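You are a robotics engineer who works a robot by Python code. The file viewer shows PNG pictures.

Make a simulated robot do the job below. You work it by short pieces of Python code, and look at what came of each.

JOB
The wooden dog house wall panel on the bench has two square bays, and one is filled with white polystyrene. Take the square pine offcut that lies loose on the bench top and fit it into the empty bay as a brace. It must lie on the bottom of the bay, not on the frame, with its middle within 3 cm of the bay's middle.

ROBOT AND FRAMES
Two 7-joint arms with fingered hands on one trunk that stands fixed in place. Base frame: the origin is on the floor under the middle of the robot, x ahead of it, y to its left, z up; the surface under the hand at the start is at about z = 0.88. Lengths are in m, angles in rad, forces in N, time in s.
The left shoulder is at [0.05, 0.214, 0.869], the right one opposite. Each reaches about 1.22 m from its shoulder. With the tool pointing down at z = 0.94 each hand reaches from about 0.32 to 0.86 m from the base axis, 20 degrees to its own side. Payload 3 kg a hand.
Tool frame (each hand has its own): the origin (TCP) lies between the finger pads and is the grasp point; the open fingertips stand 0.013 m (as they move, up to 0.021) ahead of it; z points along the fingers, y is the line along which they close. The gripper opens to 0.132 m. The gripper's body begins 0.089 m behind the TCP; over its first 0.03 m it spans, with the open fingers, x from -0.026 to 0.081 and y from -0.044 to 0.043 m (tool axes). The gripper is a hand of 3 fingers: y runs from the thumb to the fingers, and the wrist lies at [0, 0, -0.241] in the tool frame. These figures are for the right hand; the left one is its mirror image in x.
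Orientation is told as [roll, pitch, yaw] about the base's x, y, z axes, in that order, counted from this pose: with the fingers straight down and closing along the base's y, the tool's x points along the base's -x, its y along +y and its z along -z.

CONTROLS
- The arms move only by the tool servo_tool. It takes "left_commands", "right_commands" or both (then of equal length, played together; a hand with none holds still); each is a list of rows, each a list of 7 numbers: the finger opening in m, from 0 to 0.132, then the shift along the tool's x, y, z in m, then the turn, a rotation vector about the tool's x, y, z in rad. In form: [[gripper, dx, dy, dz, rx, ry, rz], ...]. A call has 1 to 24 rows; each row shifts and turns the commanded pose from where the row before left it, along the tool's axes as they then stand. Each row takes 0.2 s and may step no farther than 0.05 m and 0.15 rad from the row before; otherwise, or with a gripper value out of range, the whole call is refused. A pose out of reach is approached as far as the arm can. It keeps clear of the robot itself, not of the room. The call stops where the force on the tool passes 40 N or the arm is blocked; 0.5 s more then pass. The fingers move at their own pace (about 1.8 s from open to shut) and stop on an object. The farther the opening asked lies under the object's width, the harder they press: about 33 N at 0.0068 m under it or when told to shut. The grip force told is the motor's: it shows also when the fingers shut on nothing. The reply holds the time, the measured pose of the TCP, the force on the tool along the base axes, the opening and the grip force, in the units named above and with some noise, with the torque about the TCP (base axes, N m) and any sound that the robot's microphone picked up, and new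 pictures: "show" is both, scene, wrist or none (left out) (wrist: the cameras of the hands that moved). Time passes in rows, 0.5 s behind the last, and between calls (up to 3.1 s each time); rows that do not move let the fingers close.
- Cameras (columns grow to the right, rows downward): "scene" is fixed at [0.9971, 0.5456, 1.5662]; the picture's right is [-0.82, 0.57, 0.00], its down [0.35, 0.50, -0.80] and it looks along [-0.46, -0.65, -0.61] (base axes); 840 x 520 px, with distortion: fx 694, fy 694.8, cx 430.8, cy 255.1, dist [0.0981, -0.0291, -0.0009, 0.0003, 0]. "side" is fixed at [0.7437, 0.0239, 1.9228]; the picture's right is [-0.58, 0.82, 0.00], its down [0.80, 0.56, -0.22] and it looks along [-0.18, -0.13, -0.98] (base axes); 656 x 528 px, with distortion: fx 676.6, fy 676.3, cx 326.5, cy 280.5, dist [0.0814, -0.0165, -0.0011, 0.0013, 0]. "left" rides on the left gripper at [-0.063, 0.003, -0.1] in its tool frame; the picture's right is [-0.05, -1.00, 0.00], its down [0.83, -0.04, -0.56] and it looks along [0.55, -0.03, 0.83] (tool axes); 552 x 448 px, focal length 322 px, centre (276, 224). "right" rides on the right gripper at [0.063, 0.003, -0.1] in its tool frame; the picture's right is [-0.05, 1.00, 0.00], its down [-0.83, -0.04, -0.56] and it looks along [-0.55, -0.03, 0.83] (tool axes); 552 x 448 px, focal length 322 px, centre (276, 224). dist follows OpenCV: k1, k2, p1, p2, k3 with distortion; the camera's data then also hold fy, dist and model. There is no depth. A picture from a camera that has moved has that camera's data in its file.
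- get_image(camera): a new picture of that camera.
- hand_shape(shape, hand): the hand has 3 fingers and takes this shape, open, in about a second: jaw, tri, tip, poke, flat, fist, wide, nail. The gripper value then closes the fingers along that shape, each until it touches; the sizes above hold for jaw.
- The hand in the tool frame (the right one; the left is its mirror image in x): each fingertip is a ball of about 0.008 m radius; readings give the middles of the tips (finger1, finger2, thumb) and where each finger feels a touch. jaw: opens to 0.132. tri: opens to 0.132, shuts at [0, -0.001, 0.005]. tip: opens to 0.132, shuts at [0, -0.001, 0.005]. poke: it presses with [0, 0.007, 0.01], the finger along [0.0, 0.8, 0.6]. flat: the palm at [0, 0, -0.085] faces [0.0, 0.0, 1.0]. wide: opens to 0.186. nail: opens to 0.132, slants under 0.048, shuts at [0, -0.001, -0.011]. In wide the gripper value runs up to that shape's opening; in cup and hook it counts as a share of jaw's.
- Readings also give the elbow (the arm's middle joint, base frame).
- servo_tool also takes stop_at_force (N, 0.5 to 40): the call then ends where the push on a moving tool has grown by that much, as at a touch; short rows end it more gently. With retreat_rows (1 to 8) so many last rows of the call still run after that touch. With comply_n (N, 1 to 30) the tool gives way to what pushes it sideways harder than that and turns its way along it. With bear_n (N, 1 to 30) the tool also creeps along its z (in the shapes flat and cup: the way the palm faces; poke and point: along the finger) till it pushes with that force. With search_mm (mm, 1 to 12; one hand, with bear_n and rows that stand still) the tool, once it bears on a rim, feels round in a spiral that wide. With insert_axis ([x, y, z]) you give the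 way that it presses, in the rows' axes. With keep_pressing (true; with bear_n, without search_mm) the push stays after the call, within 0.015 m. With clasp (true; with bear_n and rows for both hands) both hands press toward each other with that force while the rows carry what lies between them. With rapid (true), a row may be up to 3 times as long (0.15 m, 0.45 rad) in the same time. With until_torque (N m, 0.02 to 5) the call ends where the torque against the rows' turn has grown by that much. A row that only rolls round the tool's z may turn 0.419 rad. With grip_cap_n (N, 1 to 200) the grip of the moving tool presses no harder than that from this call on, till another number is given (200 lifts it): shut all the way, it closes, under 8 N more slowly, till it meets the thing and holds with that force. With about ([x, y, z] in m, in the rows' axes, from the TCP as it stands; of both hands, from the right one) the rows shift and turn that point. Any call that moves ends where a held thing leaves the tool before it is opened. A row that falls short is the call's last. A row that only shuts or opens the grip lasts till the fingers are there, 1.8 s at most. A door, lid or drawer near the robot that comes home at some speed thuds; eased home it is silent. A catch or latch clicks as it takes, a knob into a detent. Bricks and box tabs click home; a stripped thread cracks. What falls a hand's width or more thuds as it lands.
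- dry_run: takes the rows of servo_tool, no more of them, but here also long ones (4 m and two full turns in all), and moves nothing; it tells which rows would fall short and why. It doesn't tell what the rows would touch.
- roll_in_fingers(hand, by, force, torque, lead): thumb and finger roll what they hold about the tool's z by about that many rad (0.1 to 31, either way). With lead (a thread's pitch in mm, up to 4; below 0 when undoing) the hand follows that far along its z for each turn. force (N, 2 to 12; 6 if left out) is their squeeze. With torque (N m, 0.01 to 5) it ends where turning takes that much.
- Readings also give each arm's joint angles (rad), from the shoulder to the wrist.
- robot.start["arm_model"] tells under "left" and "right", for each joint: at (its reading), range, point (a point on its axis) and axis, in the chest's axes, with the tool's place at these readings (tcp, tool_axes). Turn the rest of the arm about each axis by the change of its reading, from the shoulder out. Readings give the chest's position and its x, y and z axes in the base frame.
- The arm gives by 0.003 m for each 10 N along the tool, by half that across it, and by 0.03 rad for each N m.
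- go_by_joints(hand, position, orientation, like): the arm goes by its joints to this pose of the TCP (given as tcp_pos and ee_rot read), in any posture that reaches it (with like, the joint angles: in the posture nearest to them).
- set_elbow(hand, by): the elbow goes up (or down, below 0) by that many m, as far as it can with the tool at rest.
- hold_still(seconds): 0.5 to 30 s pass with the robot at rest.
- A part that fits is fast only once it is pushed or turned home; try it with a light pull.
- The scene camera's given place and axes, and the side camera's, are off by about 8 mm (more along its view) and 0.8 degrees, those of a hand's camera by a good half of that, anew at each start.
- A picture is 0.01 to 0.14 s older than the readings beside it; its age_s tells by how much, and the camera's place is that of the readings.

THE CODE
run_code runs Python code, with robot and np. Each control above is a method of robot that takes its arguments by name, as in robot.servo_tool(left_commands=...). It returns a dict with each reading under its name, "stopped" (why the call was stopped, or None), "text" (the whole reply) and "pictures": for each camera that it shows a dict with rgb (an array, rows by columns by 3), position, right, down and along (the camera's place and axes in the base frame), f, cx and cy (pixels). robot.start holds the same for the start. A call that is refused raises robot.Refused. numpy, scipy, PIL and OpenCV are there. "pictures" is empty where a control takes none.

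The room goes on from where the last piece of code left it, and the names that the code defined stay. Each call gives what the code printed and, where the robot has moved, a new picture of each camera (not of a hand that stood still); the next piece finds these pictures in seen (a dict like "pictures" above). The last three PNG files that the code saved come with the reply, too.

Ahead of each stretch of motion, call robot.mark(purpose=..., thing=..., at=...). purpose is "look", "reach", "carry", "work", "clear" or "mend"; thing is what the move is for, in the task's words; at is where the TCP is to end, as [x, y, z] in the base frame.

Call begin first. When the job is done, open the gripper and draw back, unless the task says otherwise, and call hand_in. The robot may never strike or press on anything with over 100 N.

Request:
begin()

```text
The code runs in /workdir/runs/start0.
time_s: 0.0
left_tcp_pos: [0.511, 0.156, 1.1609]
left_ee_rot: [0.002, -0.001, -0.136]
left_wrist_force: [0.2, -0.6, 0.5]
left_ft_torque: [0.02, -0.01, 0.02]
left_grip_width: 0.1319
left_grip_force: 0.0
left_shape: jaw
left_fingertips: [[-0.0123, 0.0744, 0.0051], [0.0116, 0.0738, 0.0051], [0.0, -0.0749, 0.0037]]
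left_joint angles: [-0.019, 0.059, -0.066, 0.314, 0.131, 0.569, 1.496]
left_elbow: [0.2596, 0.1702, 1.4776]
right_tcp_pos: [0.5364, -0.3293, 1.1331]
right_ee_rot: [0.0, 0.0, -0.136]
right_wrist_force: [-0.2, -1.0, 0.6]
right_ft_torque: [-0.01, 0.0, -0.02]
right_grip_width: 0.1319
right_grip_force: 0.1
right_shape: jaw
right_fingertips: [[0.0123, 0.0743, 0.0057], [-0.0114, 0.074, 0.0052], [0.0003, -0.0747, 0.0039]]
right_joint angles: [0.091, 0.089, 0.093, 0.302, -0.18, 0.553, -1.592]
right_elbow: [0.2915, -0.2954, 1.4598]
chest position: [0.0006, 0.0003, 0.9537]
chest axes: [[1.0, 0.0, 0.0], [0.0, 1.0, 0.0], [0.0, 0.0, 1.0]]
at 0 s; pictures: scene, right, left, side
```

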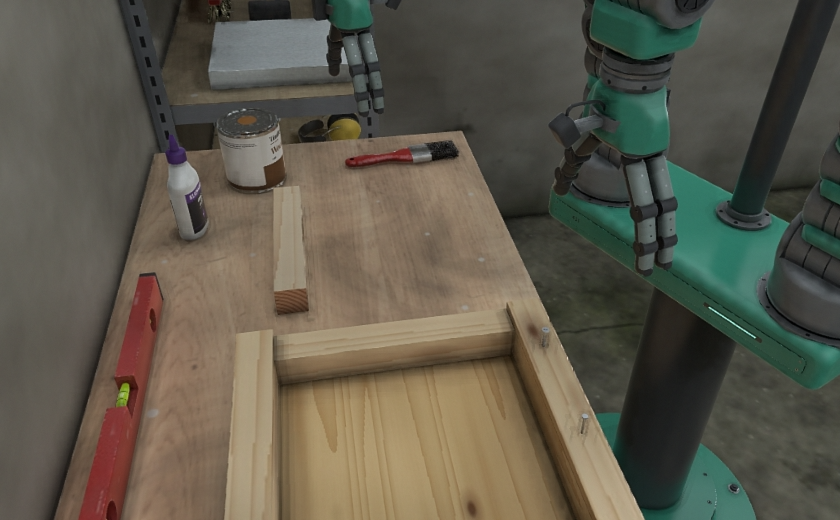

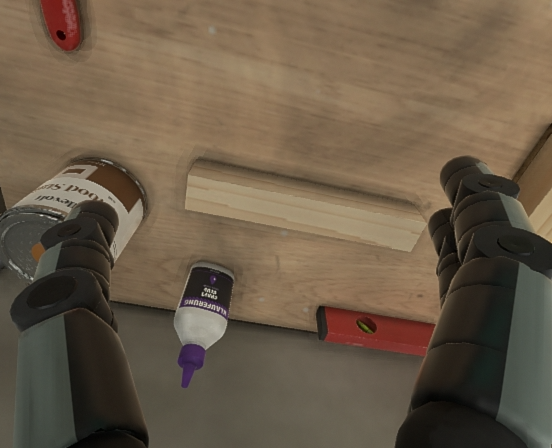

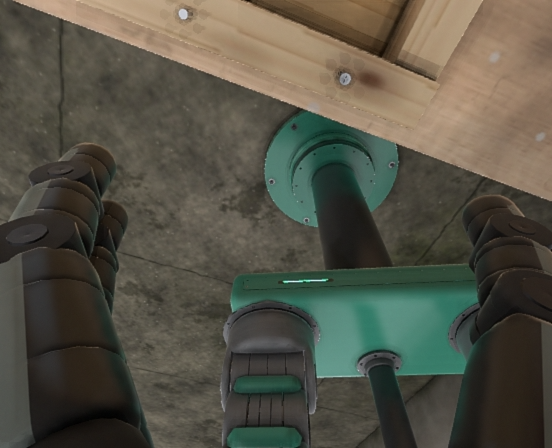

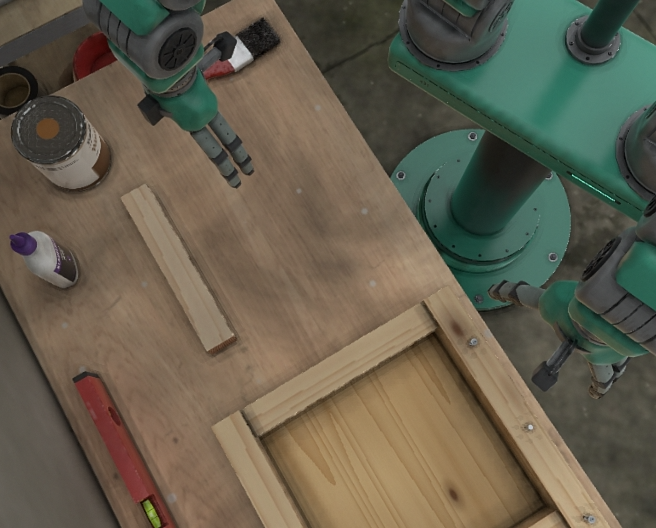

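```python
import numpy as np, cv2
from PIL import Image
S=robot.start
print(S.keys())
P=S['pictures']
for k,v in P.items():
    print(k,{kk:(vv if kk!='rgb' else vv.shape) for kk,vv in v.items()})
    Image.fromarray(v['rgb']).save(f'{k}0.png')
print(S['arm_model'])
def crop(pic,box,s,name):
    im=Image.fromarray(pic['rgb']).crop(box)
    im=im.resize((im.width*s,im.height*s),Image.BICUBIC); im.save(name)
crop(P['side'],(100,160,280,380),5,'a.png')
crop(P['scene'],(220,170,400,400),5,'b.png')
crop(P['side'],(190,260,656,528),3,'c.png')
```

```text
dict_keys(['stopped', 'text', 'time_s', 'left_tcp_pos', 'left_ee_rot', 'left_wrist_force', 'left_ft_torque', 'left_grip_width', 'left_grip_force', 'left_shape', 'left_fingertips', 'left_joint angles', 'left_elbow', 'right_tcp_pos', 'right_ee_rot', 'right_wrist_force', 'right_ft_torque', 'right_grip_width', 'right_grip_force', 'right_shape', 'right_fingertips', 'right_joint angles', 'right_elbow', 'chest position', 'chest axes', 'pictures', 'arm_model'])
scene {'position': array([0.9971, 0.5456, 1.5662]), 'right': array([-0.8203,  0.5719,  0.    ]), 'down': array([ 0.3463,  0.4967, -0.7958]), 'along': array([-0.4551, -0.6529, -0.6055]), 'f': 694.0, 'cx': 430.8, 'cy': 255.1, 'fy': 694.8, 'dist': array([ 0.0981, -0.0291, -0.0009,  0.0003,  0.    ]), 'model': 'radial', 'age_s': 0.079, 'rgb': (520, 840, 3)}
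right {'position': array([ 0.4751, -0.3173,  1.2346]), 'right': array([ 0.1855,  0.9827, -0.0013]), 'down': array([ 0.8178, -0.1537,  0.5546]), 'along': array([ 0.5448, -0.104 , -0.8321]), 'f': 322.2, 'cx': 276.0, 'cy': 224.0, 'age_s': 0.101, 'rgb': (448, 552, 3)}
left {'position': array([0.575 , 0.1516, 1.2597]), 'right': array([-0.0836, -0.9965, -0.001 ]), 'down': array([-0.8294,  0.069 ,  0.5544]), 'along': array([-0.5524,  0.0471, -0.8323]), 'f': 322.2, 'cx': 276.0, 'cy': 224.0, 'age_s': 0.088, 'rgb': (448, 552, 3)}
side {'position': array([0.7437, 0.0239, 1.9228]), 'right': array([-0.5787,  0.8155,  0.    ]), 'down': array([ 0.7959,  0.5648, -0.2179]), 'along': array([-0.1777, -0.1261, -0.976 ]), 'f': 676.6, 'cx': 326.5, 'cy': 280.5, 'fy': 676.3, 'dist': array([ 0.0814, -0.0165, -0.0011,  0.0013,  0.    ]), 'model': 'radial', 'age_s': 0.081, 'rgb': (528, 656, 3)}
{'left': {'at': [-0.01902, 0.05917, -0.06597, 0.31364, 0.13142, 0.56898, 1.49575], 'range': [[-2.46091, 2.46091], [-0.41888, 0.64577], [-0.62832, 0.62832], [-0.29671, 0.64577], [-2.86234, 2.86234], [-0.68068, 0.68068], [-3.00197, 3.00197]], 'point': [[0.05, 0.2137, -0.085], [0.0634, 0.2135, 0.1509], [0.0901, 0.208, 0.2998], [0.2609, 0.1713, 0.5247], [0.3358, 0.1668, 0.5349], [0.5099, 0.1562, 0.4482], [0.5099, 0.1562, 0.3882]], 'axis': [[0.0, 0.0, 1.0], [0.057, 2.9995, 0.0], [-1.9682, 0.0374, 0.3533], [0.1685, 3.9627, 0.5187], [-0.9889, 0.0598, -0.1357], [0.1811, 2.9945, -0.0003], [-0.0001, 0.0001, 1.0]], 'slides': [False, False, False, False, False, False, False], 'tcp': [0.5099, 0.1562, 0.2069], 'tool_axes': [[-0.9908, 0.1351, -0.0001], [0.1351, 0.9908, -0.0001], [0.0001, -0.0001, -1.0]]}, 'right': {'at': [0.09111, 0.08954, 0.09285, 0.30177, -0.17977, 0.55327, -1.59226], 'range': [[-2.46091, 2.46091], [-0.41888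, 0.64577], [-0.62832, 0.62832], [-0.29671, 0.64577], [-2.86234, 2.86234], [-0.68068, 0.68068], [-3.00197, 3.00197]], 'point': [[0.05, -0.2138, -0.085], [0.0702, -0.2156, 0.15], [0.1095, -0.2262, 0.2958], [0.2922, -0.2906, 0.5063], [0.3667, -0.3025, 0.513], [0.5373, -0.3295, 0.4204], [0.5373, -0.3295, 0.3604]], 'axis': [[0.0, 0.0, -1.0], [0.2729, 2.9876, 0.0], [1.9203, -0.1754, -0.5309], [0.553, 3.897, 0.7124], [0.9838, -0.1558, 0.0887], [0.4693, 2.9631, 0.0002], [-0.0001, 0.0001, -1.0]], 'slides': [False, False, False, False, False, False, False], 'tcp': [0.5373, -0.3294, 0.1791], 'tool_axes': [[-0.9908, 0.1351, 0.0001], [0.1351, 0.9908, 0.0001], [-0.0001, 0.0001, -1.0]]}}
at 0 s; pictures: a.png, b.png, c.png
```

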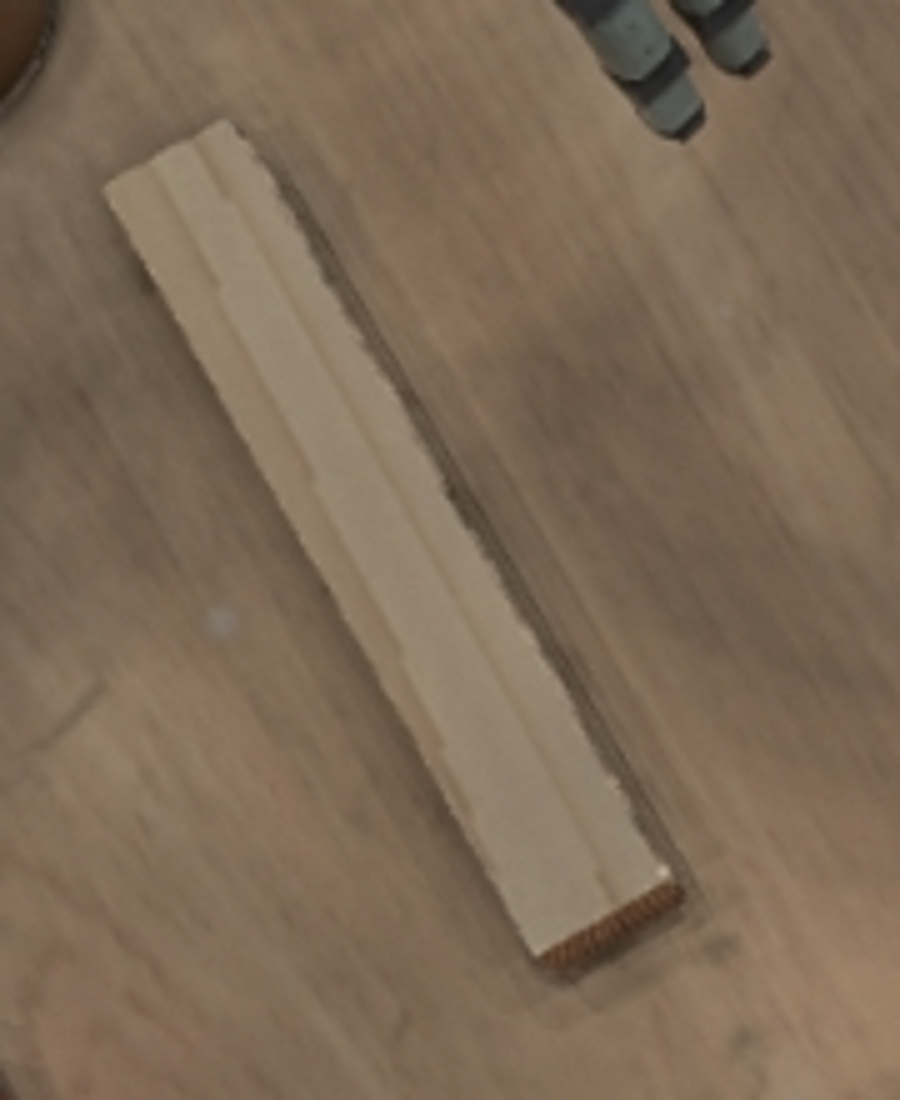

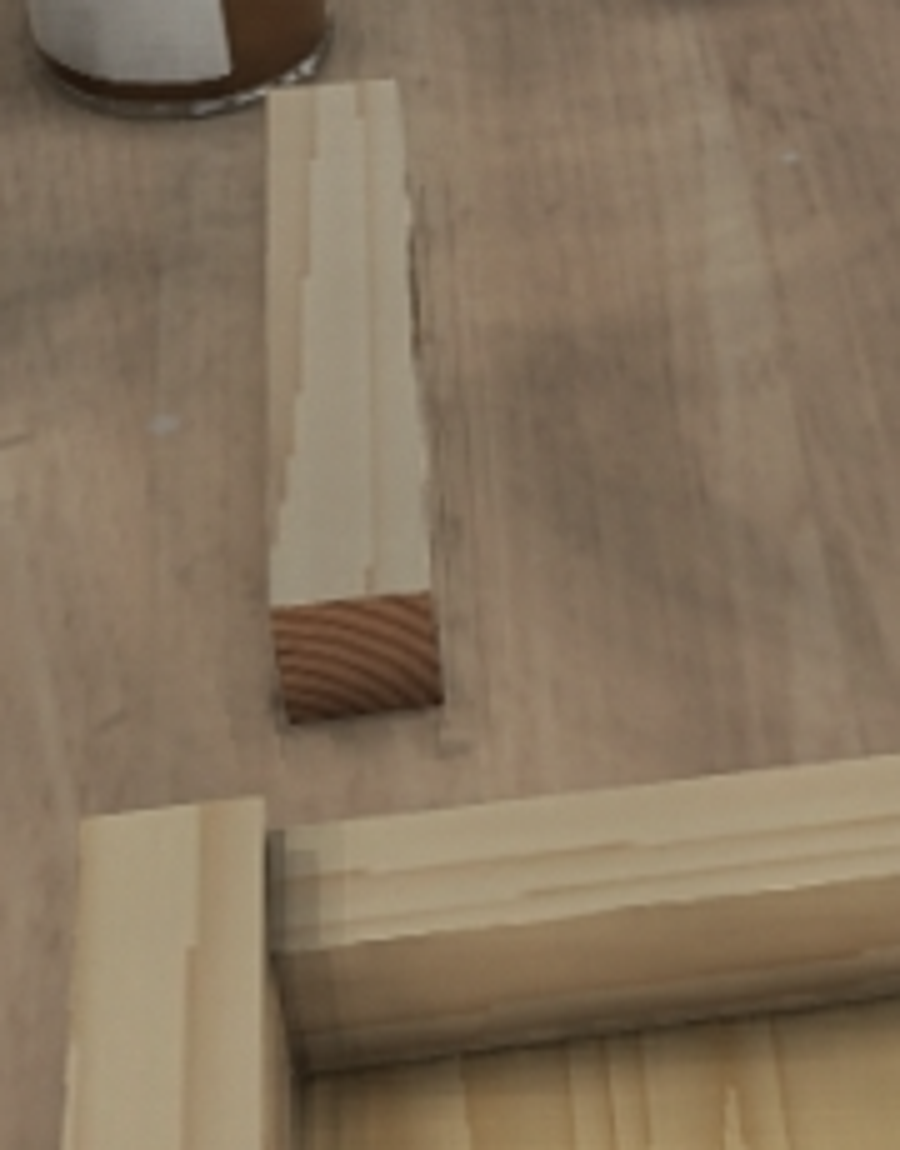

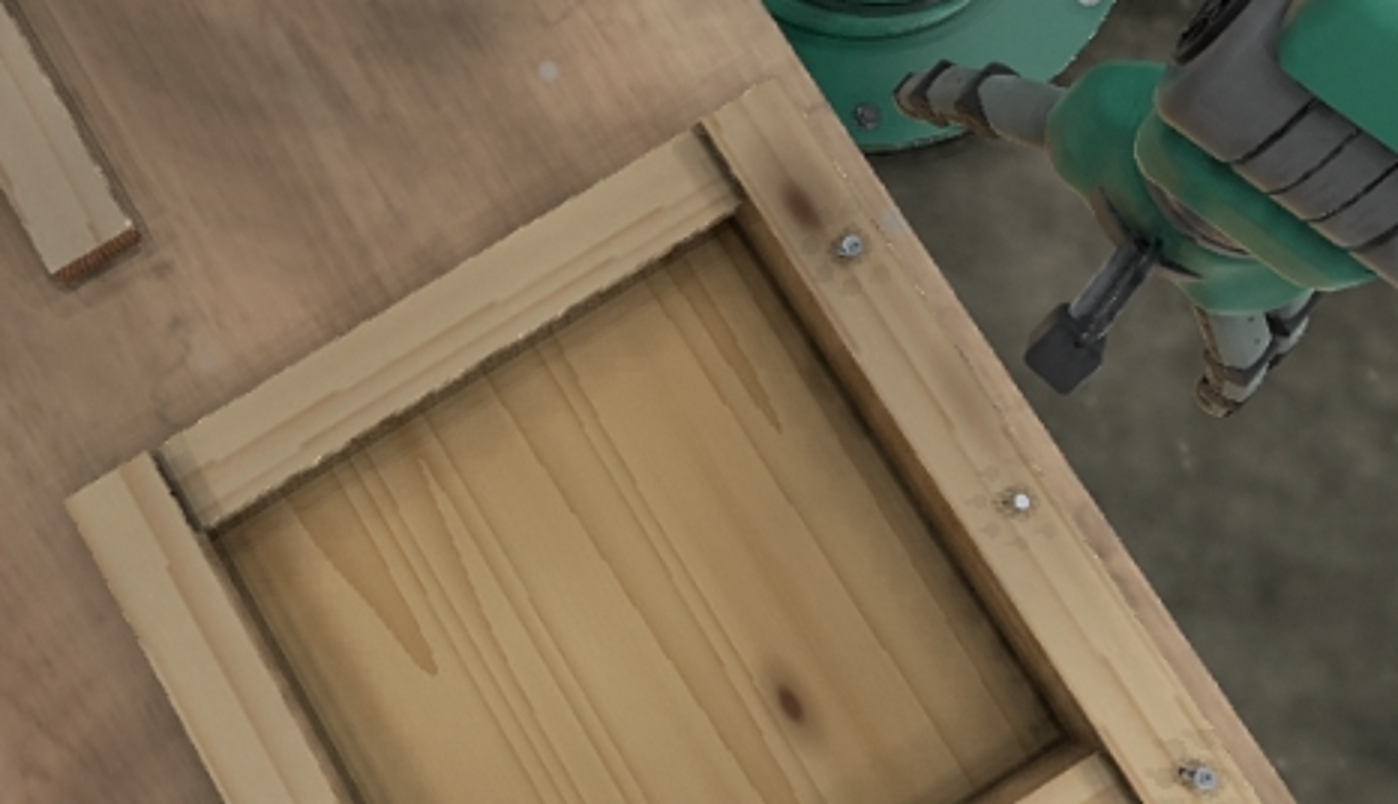

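```python
crop(P['right'],(160,100,552,300),4,'a.png')
crop(P['left'],(130,0,552,170),4,'b.png')
crop(P['scene'],(440,270,680,520),5,'c.png')
```

```text
at 0 s; pictures: a.png, b.png, c.png
```

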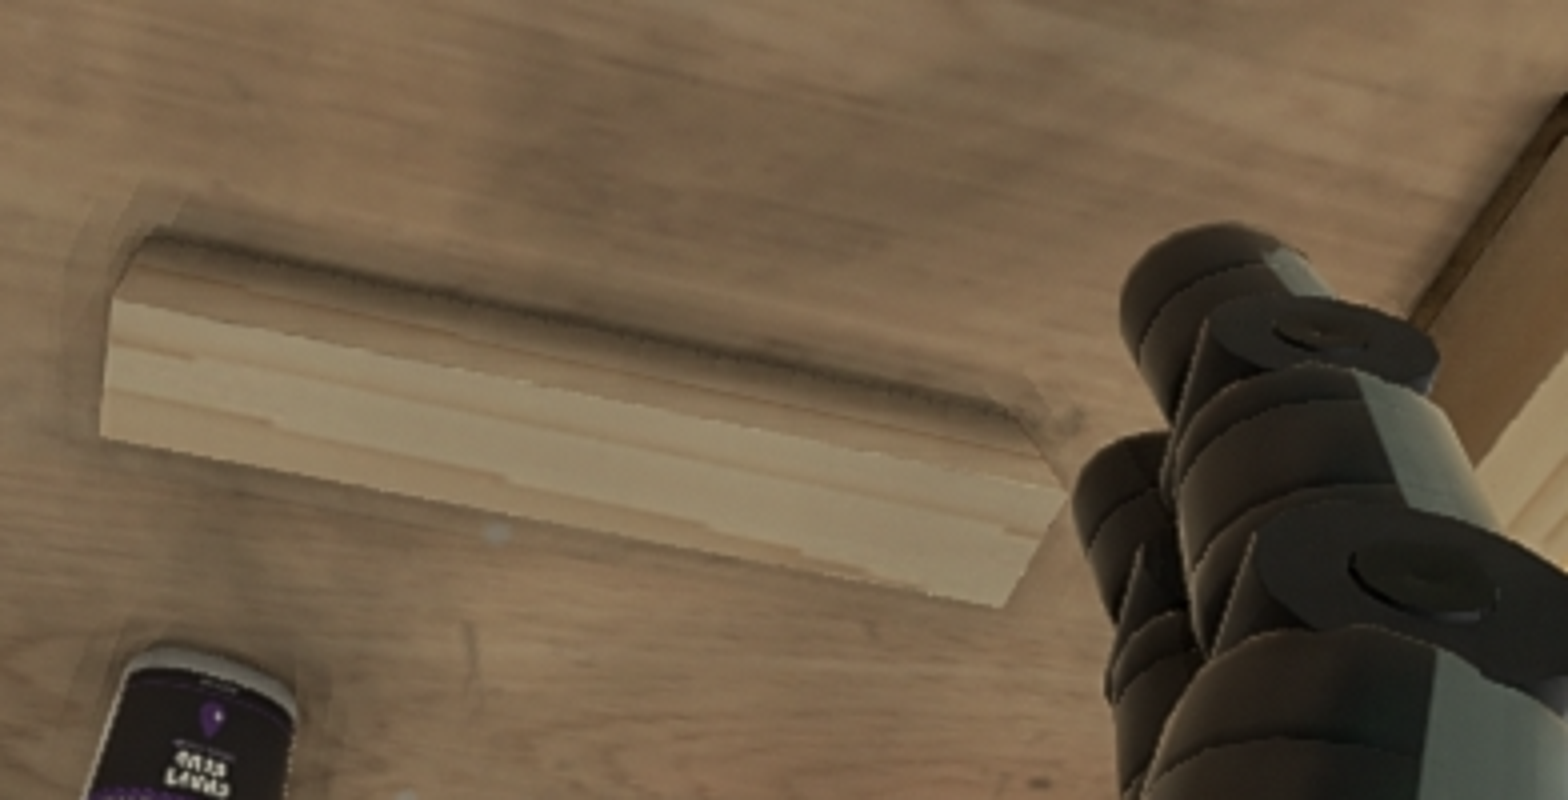

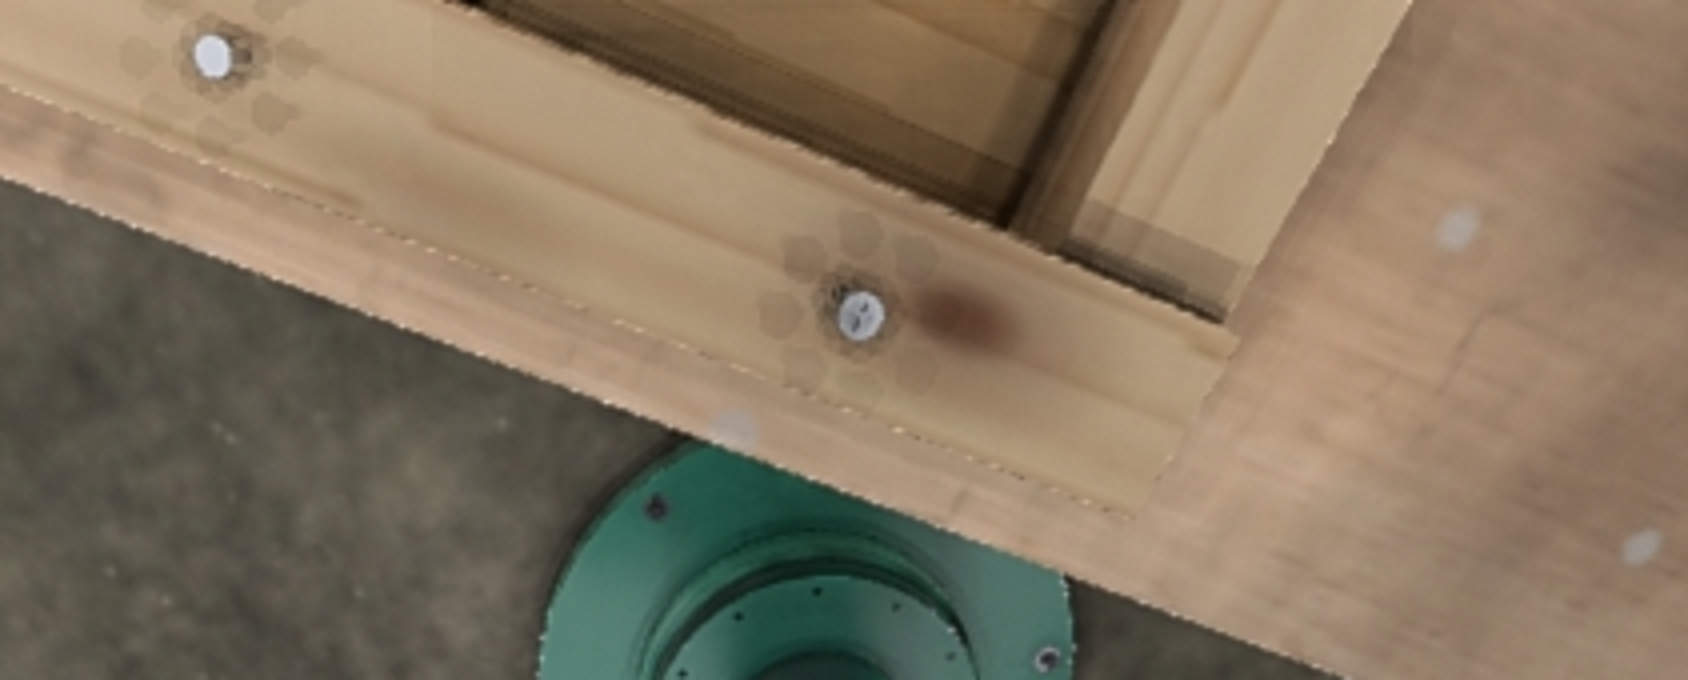

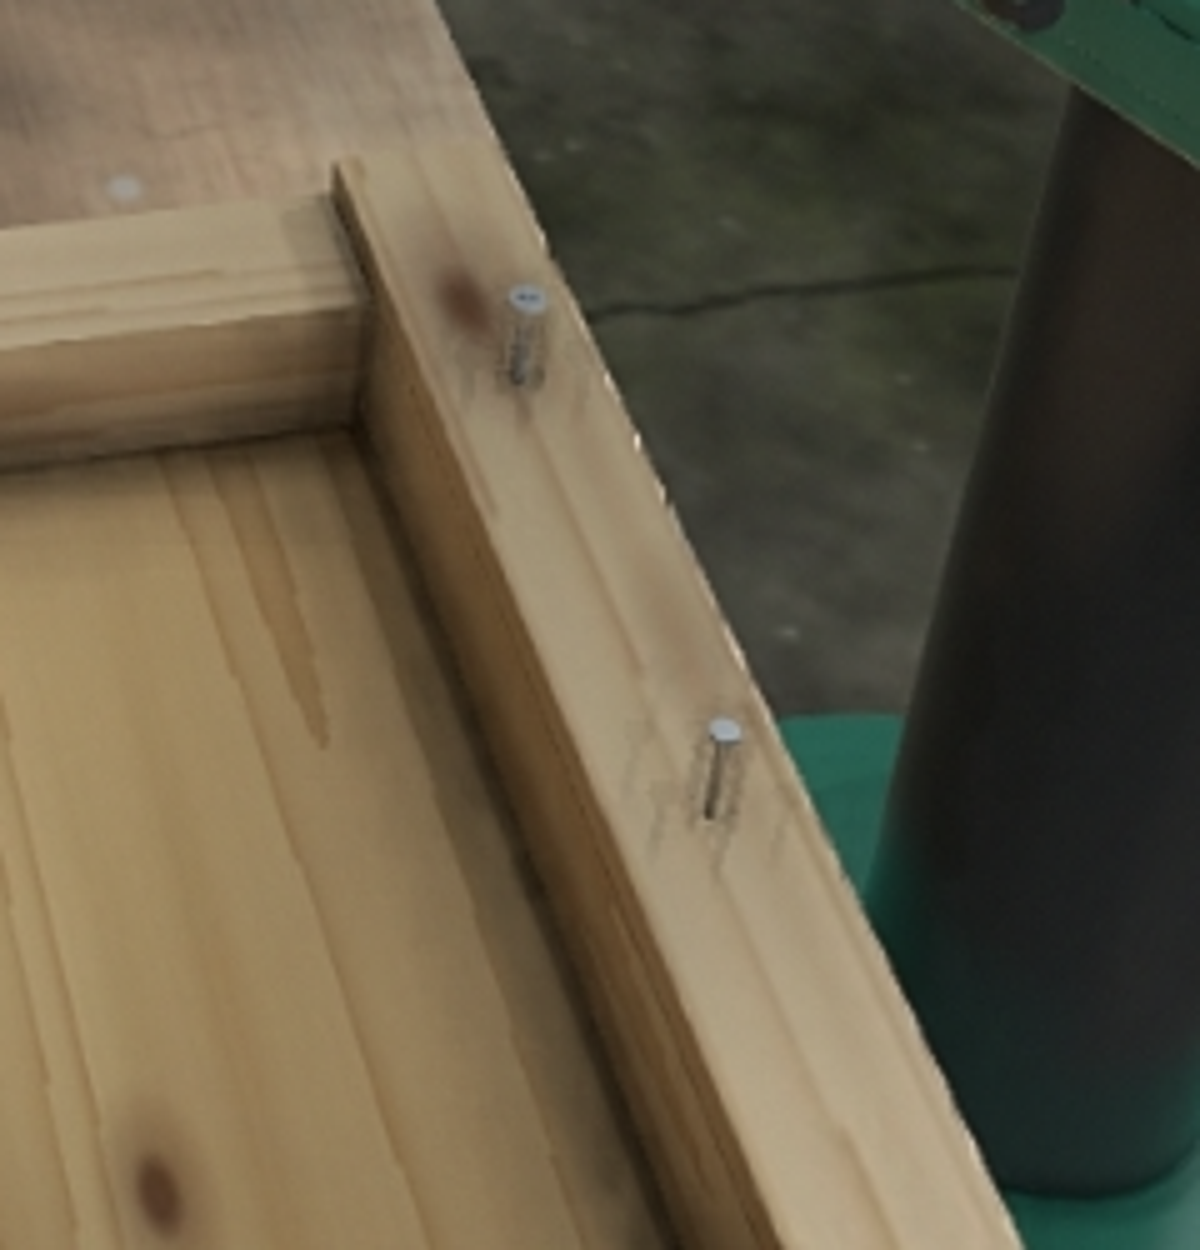

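```python
from scipy.optimize import least_squares
from scipy.spatial.transform import Rotation as Rot
def cam_axes(c): 
    R=np.array([c['right'],c['down'],c['along']]); u,_,vt=np.linalg.svd(R); return u@vt
def project(c,X,d=None):
    R=cam_axes(c); p=np.array(c['position'],float)
    if d is not None:
        R=R@Rot.from_rotvec(d[3:]).as_matrix().T; p=p+d[:3]
    q=(np.atleast_2d(X)-p)@R.T
    x=q[:,0]/q[:,2]; y=q[:,1]/q[:,2]
    if 'dist' in c:
        k1,k2,p1,p2,k3=c['dist']; r2=x*x+y*y; k=1+k1*r2+k2*r2**2+k3*r2**3
        x,y=x*k+2*p1*x*y+p2*(r2+2*x*x), y*k+p1*(r2+2*y*y)+2*p2*x*y
    return np.c_[c['f']*x+c['cx'], c.get('fy',c['f'])*y+c['cy']]
def ray(c,uv,d=None):
    R=cam_axes(c); p=np.array(c['position'],float)
    if d is not None:
        R=R@Rot.from_rotvec(d[3:]).as_matrix().T; p=p+d[:3]
    K=np.array([[c['f'],0,c['cx']],[0,c.get('fy',c['f']),c['cy']],[0,0,1.]])
    n=cv2.undistortPoints(np.array(uv,float).reshape(1,1,2),K,np.array(c.get('dist',np.zeros(5)),float)).ravel()
    v=np.array([n[0],n[1],1])@R
    return p,v/np.linalg.norm(v)
def onz(c,uv,z,d=None):
    p,v=ray(c,uv,d); return p+v*(z-p[2])/v[2]
def cv(off,s):
    return lambda x,y:(off[0]+x/s-0.5,off[1]+y/s-0.5)
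sa=cv((100,160),5); sc=cv((190,260),3); cb=cv((220,170),5); cc=cv((440,270),5); ra=cv((160,100),4); lb=cv((130,0),4)
obs={
 'tFL':{'side':sa(105,187),'scene':cb(267,91),'right':ra(99,436)},
 'tFR':{'side':sa(229,119),'scene':cb(396,79),'right':ra(112,298)},
 'tNL':{'side':sa(535,957),'scene':cb(271,607),'right':ra(1002,608)},
 'tNR':{'side':sa(672,875),'scene':cb(431,590),'right':ra(1068,492)},
 'bNL':{'side':sa(565,982),'scene':cb(288,724)},
 'bNR':{'side':sa(686,900),'scene':cb(443,702),'right':ra(1010,412)},
 'spot1':{'side':sa(220,623),'scene':cb(164,424),'right':ra(497,532)},
 'spot2':{'side':sc(548,71),'scene':cc(124,188),'left':lb(1458,229)},
 'spot3':{'side':(363.5,211),'scene':(481,259.5),'left':lb(1641,547)},
 'spot4':{'side':(302,190.5),'scene':(427,233.5),'right':(212,29.5)},
 'screw':{'side':sc(850,245),'scene':cc(527,298),'left':lb(861,316)},
 'nail':{'side':sc(1020,501),'scene':cc(725,731),'left':lb(213,56)},
 'knot':{'side':sc(790,704),'scene':cc(158,1192)},
 'grain':{'side':sc(779,431),'scene':cc(326,748)},
 'railA_out':{'side':sc(66,499),'scene':cb(81,820)},
 'railA_in':{'side':sc(148,451),'scene':cb(264,797)},
 'railB_in':{'side':sc(704,120),'scene':cc(340,164),'left':lb(1240,338)},
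 'bayA_top':{'side':sc(207,531),'scene':cb(277,953)},
 'bayB_top':{'side':sc(742,204),'scene':cc(368,303)},
 'bayB_bot':{'side':sc(734,218),'scene':cc(354,427)},
}
cams=['scene','side','right','left']
names=list(obs)
def tri(o,D=None,PP=None):
    PP=PP or P
    A=np.zeros((3,3));b=np.zeros(3)
    for k,uv in o.items():
        p,v=ray(PP[k],uv,None if D is None else D[k]); M=np.eye(3)-np.outer(v,v);A+=M;b+=M@p
    return np.linalg.solve(A,b)
X0=np.array([tri(obs[n]) for n in names])
sig={'scene':(.006,.010),'side':(.006,.010),'right':(.003,.006),'left':(.003,.006)}
bench=['bNL','bNR','spot1','spot2','spot3','spot4']
def res(x):
    D={k:x[6*i:6*i+6] for i,k in enumerate(cams)}; X=x[24:].reshape(-1,3); r=[]
    for n,Xi in zip(names,X):
        for k,uv in obs[n].items(): r+=list((project(P[k],Xi,D[k])[0]-uv)/0.7)
    for k in cams: r+=list(D[k][:3]/sig[k][0])+list(D[k][3:]/sig[k][1])
    z=np.array([X[names.index(n),2] for n in bench]); r+=list((z-z.mean())/0.001)
    z=np.array([X[names.index(n),2] for n in ['tFL','tFR','tNL','tNR']]); r+=list((z-z.mean())/0.0005)
    return np.array(r)
sol=least_squares(res,np.r_[np.zeros(24),X0.ravel()],loss='soft_l1')
D={k:sol.x[6*i:6*i+6] for i,k in enumerate(cams)}; X=dict(zip(names,sol.x[24:].reshape(-1,3)))
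np.set_printoptions(precision=4,suppress=True,linewidth=150)
for n,x0 in zip(names,X0): print(n,x0,X[n],[np.round(project(P[k],X[n],D[k])[0]-uv,1) for k,uv in obs[n].items()])
print(D)
crop(P['side'],(500,460,620,528),10,'a.png')
crop(P['side'],(200,400,360,528),8,'b.png')
```

```text
tFL [ 0.636  -0.4443  0.9327] [ 0.6409 -0.4627  0.9208] [array([-0.1, -0.1]), array([ 0.2, -0.2]), array([0.1, 0.1])]
tFR [ 0.5969 -0.4268  0.9332] [ 0.6006 -0.4447  0.9208] [array([0.6, 0. ]), array([0.4, 0.2]), array([-0.4,  0.7])]
tNL [ 0.7496 -0.1963  0.9255] [ 0.754  -0.2053  0.9209] [array([0.5, 0.2]), array([-0.5, -0.2]), array([-0.2, -0.3])]
tNR [ 0.7084 -0.1786  0.9248] [ 0.7126 -0.1874  0.9209] [array([-0.3,  0.9]), array([ 0. , -0.4]), array([-0. , -0.6])]
bNL [ 0.7536 -0.1814  0.9014] [ 0.7547 -0.2044  0.8759] [array([-0. , -0.5]), array([-0.1,  0.7])]
bNR [ 0.709  -0.1798  0.8803] [ 0.7126 -0.1891  0.8755] [array([ 0.2, -0.5]), array([0.1, 0.5]), array([-0.1,  0.5])]
spot1 [ 0.7222 -0.3485  0.8846] [ 0.7276 -0.3617  0.8755] [array([0.7, 0. ]), array([-0.1,  0.2]), array([-0.4,  0.2])]
spot2 [ 0.52   -0.0527  0.8975] [ 0.5171 -0.0685  0.8755] [array([-0.1, -0.1]), array([0.1, 0.2]), array([ 0., -0.])]
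spot3 [ 0.4321 -0.1279  0.8986] [ 0.4258 -0.148   0.8753] [array([ 0.3, -0.2]), array([-0. ,  0.1]), array([ 0.1, -0.2])]
spot4 [ 0.4491 -0.3035  0.8479] [ 0.4926 -0.304   0.8739] [array([-39.6,  -0.2]), array([-31.8,  -6.4]), array([85.4, -0.5])]
screw [0.5254 0.1112 0.9809] [0.5245 0.1033 0.9694] [array([0.6, 0.1]), array([0.2, 0.2]), array([ 0.6, -0.1])]
nail [0.5777 0.233  0.9711] [0.579  0.227  0.9688] [array([-0.1, -0. ]), array([-0.2,  0. ]), array([-0.2,  0.1])]
knot [0.7123 0.2186 0.9021] [0.7102 0.2061 0.8847] [array([ 0.2, -0.1]), array([-0.2,  0. ])]
grain [0.6066 0.1462 0.8992] [0.6039 0.132  0.8837] [array([ 0.4, -0.2]), array([-0.3,  0. ])]
railA_out [ 0.8313 -0.1118  0.9615] [ 0.8343 -0.1309  0.9393] [array([-0.3,  0.2]), array([ 0.3, -0. ])]
railA_in [ 0.7917 -0.0938  0.9615] [ 0.7936 -0.1123  0.9405] [array([ 0.1, -0.1]), array([-0.2,  0. ])]
railB_in [0.5107 0.0257 0.9587] [0.5081 0.013  0.941 ] [array([-0.6,  0. ]), array([-0.2, -0.6]), array([-0.6,  0.1])]
bayA_top [ 0.807  -0.0514  0.9512] [ 0.8089 -0.0692  0.9295] [array([-1. ,  0.4]), array([ 1., -0.])]
bayB_top [0.5316 0.0678 0.9441] [0.5292 0.0522 0.9304] [array([ 0.1, -0. ]), array([-0.1,  0. ])]
bayB_bot [0.532  0.0696 0.901 ] [0.5291 0.0534 0.8861] [array([-0.9,  0.3]), array([ 0.8, -0.1])]
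{'scene': array([-0.0002, -0.0022, -0.0099,  0.0016,  0.0103,  0.0163]), 'side': array([ 0.0037, -0.0045,  0.    , -0.0124,  0.0012,  0.0027]), 'right': array([-0.0013, -0.0005,  0.0061, -0.0082,  0.0023, -0.0099]), 'left': array([ 0.0005,  0.0026, -0.0016,  0.0076, -0.0023,  0.0059])}
at 0 s; pictures: a.png, b.png
```

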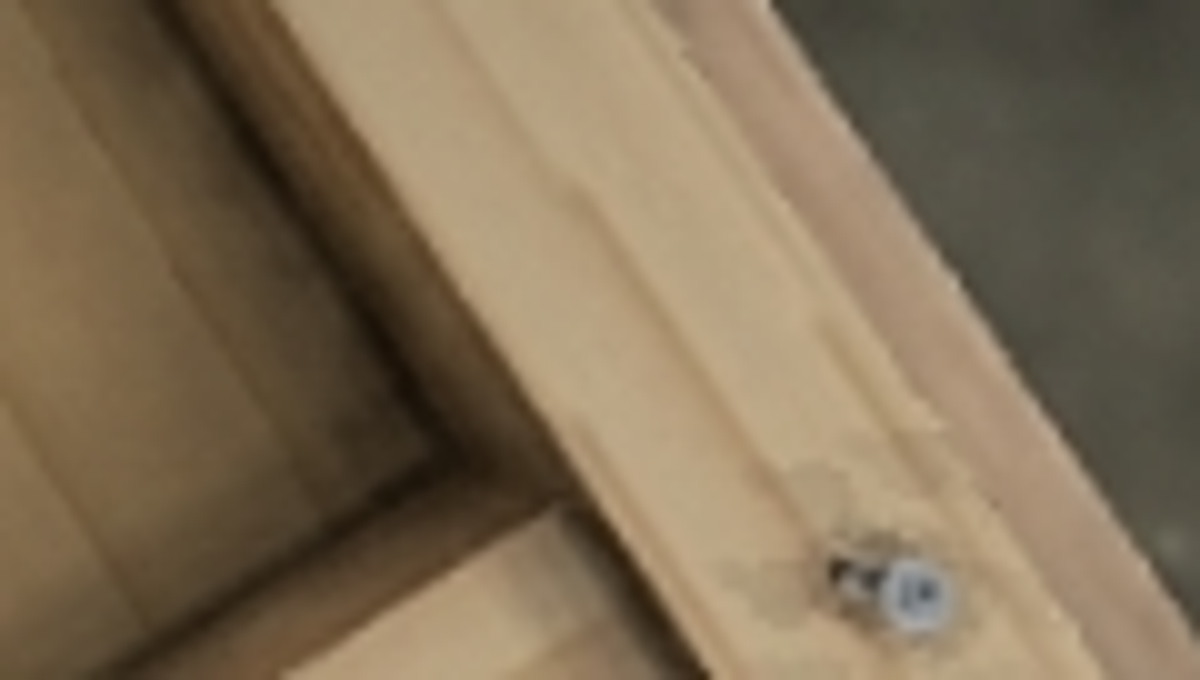

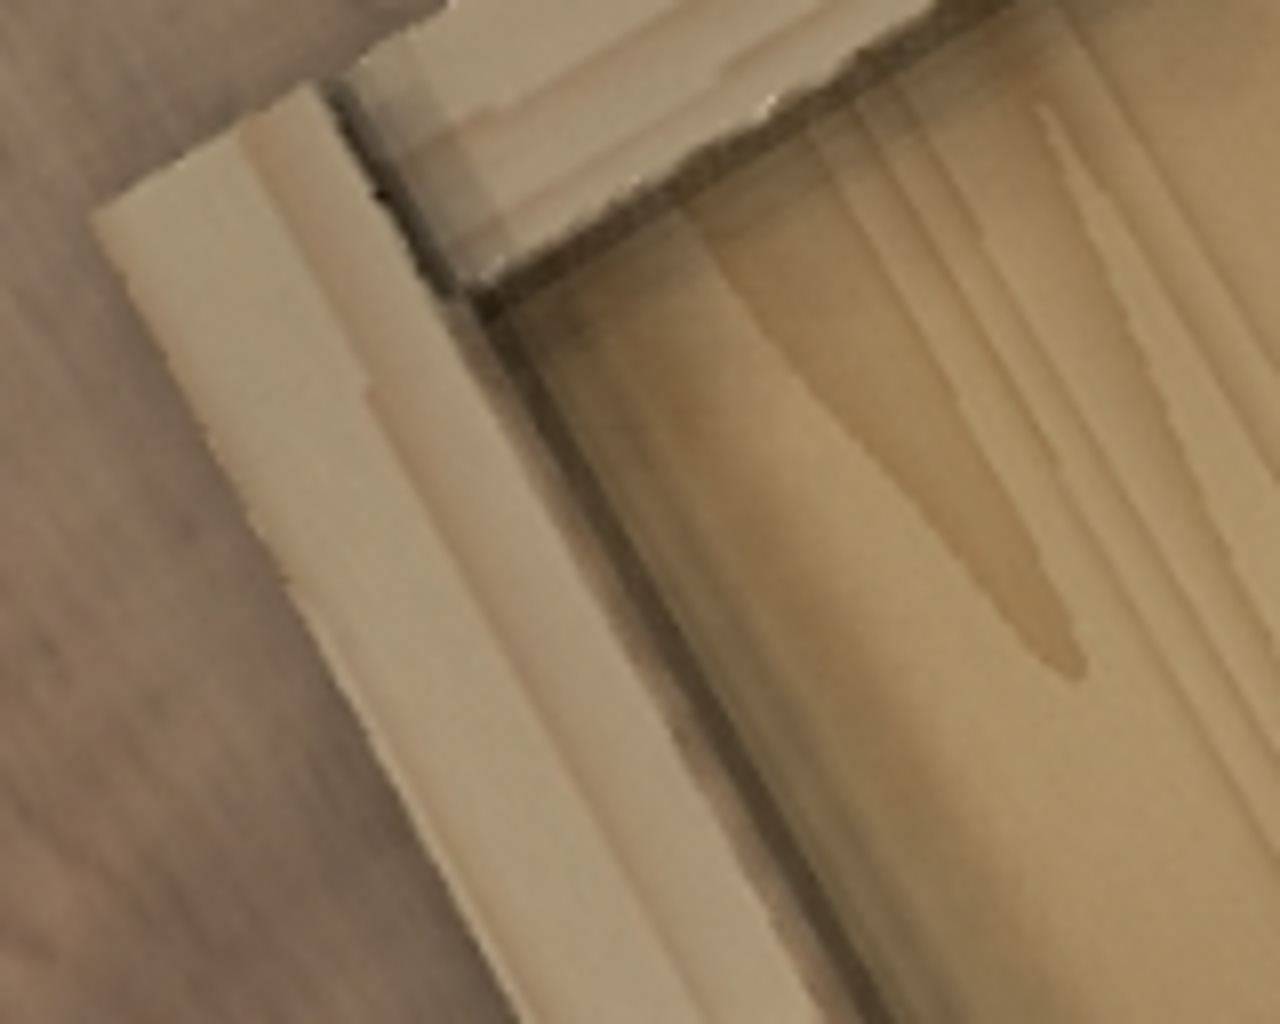

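```python
obs['spot4'].pop('right')
sol=least_squares(res,np.r_[np.zeros(24),np.array([tri(obs[n]) for n in names]).ravel()],loss='soft_l1')
D={k:sol.x[6*i:6*i+6] for i,k in enumerate(cams)}; X=dict(zip(names,sol.x[24:].reshape(-1,3)))
for n in names: print(n,X[n])
print(D)
top=np.array([X[n] for n in ['tFL','tFR','tNL','tNR']]); C=top.mean(0)
u=(top[2]+top[3]-top[0]-top[1])/2; L=np.linalg.norm(u); u/=L
print('offcut',C,u,L,np.linalg.norm(top[0]-top[1]),np.linalg.norm(top[2]-top[3]),np.degrees(np.arctan2(u[1],u[0])))
zf=(X['knot'][2]+X['grain'][2])/2
cB2=onz(P['side'],(544.5,505.3),zf,D['side']); cB2t=onz(P['side'],(557,509),X['bayB_top'][2],D['side'])
print('corner',cB2,cB2t, np.linalg.norm(cB2t-X['bayB_top']), np.linalg.norm(X['bayA_top']-X['bayB_top']))
a=X['bayA_top']-X['bayB_top']; b=cB2t-X['bayB_top']
print(np.degrees(np.arctan2(a[1],a[0])),np.degrees(np.arctan2(b[1],b[0])))
B=(X['bayA_top']+cB2t)/2; print('bay centre',B,zf)
R0=np.diag([-1.,1,-1])
def Rof(rpy): return Rot.from_euler('xyz',rpy).as_matrix()@R0
def rows_from(p0,Ra,poses,grips):
    rows=[]
    for (p,R),g in zip(poses,grips):
        rows.append([float(g)]+list(map(float,Ra.T@(np.array(p)-p0)))+list(map(float,Rot.from_matrix(Ra.T@R).as_rotvec())))
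        p0=np.array(p);Ra=R
    return rows
p0=np.array(S['right_tcp_pos']);Ra=Rof(S['right_ee_rot'])
for yaw in [np.arctan2(u[1],u[0]),np.arctan2(u[1],u[0])-np.pi]:
    R=Rof([0,0,yaw])
    poses=[([C[0],C[1],0.98],R),([C[0],C[1],0.895],R),([C[0],C[1],1.0],R),([B[0],B[1],1.0],R),([B[0],B[1],0.905],R)]
    r=robot.dry_run(right_commands=rows_from(p0,Ra,poses,[0.09]*5))
    print(yaw,r['text'])
```

```text
tFL [ 0.6402 -0.4565  0.9223]
tFR [ 0.6003 -0.4388  0.9223]
tNL [ 0.7531 -0.2016  0.9223]
tNR [ 0.7117 -0.184   0.9222]
bNL [ 0.7541 -0.1999  0.8782]
bNR [ 0.7119 -0.1853  0.8774]
spot1 [ 0.7266 -0.3563  0.8777]
spot2 [ 0.5176 -0.0635  0.8777]
spot3 [ 0.4267 -0.1422  0.8775]
spot4 [ 0.4579 -0.2465  0.878 ]
screw [0.525  0.107  0.9709]
nail [0.5796 0.2303 0.9706]
knot [0.7111 0.2094 0.8874]
grain [0.6047 0.1358 0.8858]
railA_out [ 0.8336 -0.1275  0.9416]
railA_in [ 0.793  -0.1089  0.9426]
railB_in [0.5085 0.0171 0.9424]
bayA_top [ 0.8085 -0.0659  0.9318]
bayB_top [0.5297 0.0562 0.9318]
bayB_bot [0.5298 0.0576 0.8878]
{'scene': array([-0.0003, -0.0031, -0.0058,  0.0052,  0.0069,  0.0118]), 'side': array([ 0.0017, -0.0076, -0.0003, -0.0061, -0.0008, -0.0005]), 'right': array([-0.0012, -0.0008,  0.0027,  0.0003, -0.0025, -0.0027]), 'left': array([ 0.0008,  0.0053, -0.0009,  0.0101, -0.0029,  0.0041])}
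offcut [ 0.6763 -0.3202  0.9223] [ 0.4026  0.9154 -0.0002] 0.27840877499455213 0.04366828667829794 0.04496527798006582 66.25727959862516
corner [0.6472 0.3231 0.8866] [0.6457 0.3257 0.9318] 0.29349206736155115 0.30435176515411877
-23.649744876147263 66.70841343479967
bay centre [0.7271 0.1299 0.9318] 0.8865767459689249
1.156407682410476 right hand would fall short: row 4 (row 4: joint 6 at its end (1 is at the shoulder); short by 0.012 m and 0.0 rad; another posture of the arm reaches the last pose)
right fingertips at the last pose, as now bent (base frame): [[0.655, 0.149, 0.9], [0.665, 0.171, 0.9], [0.796, 0.1, 0.901]]
-1.985184971179317 right hand would fall short: row 4 (row 4: joint 6 at its end (1 is at the shoulder); short by 0.009 m and 0.0 rad; another posture of the arm reaches the last pose)
right fingertips at the last pose, as now bent (base frame): [[0.8, 0.111, 0.9], [0.791, 0.089, 0.9], [0.659, 0.16, 0.901]]
at 0 s; pictures: scene, side
```

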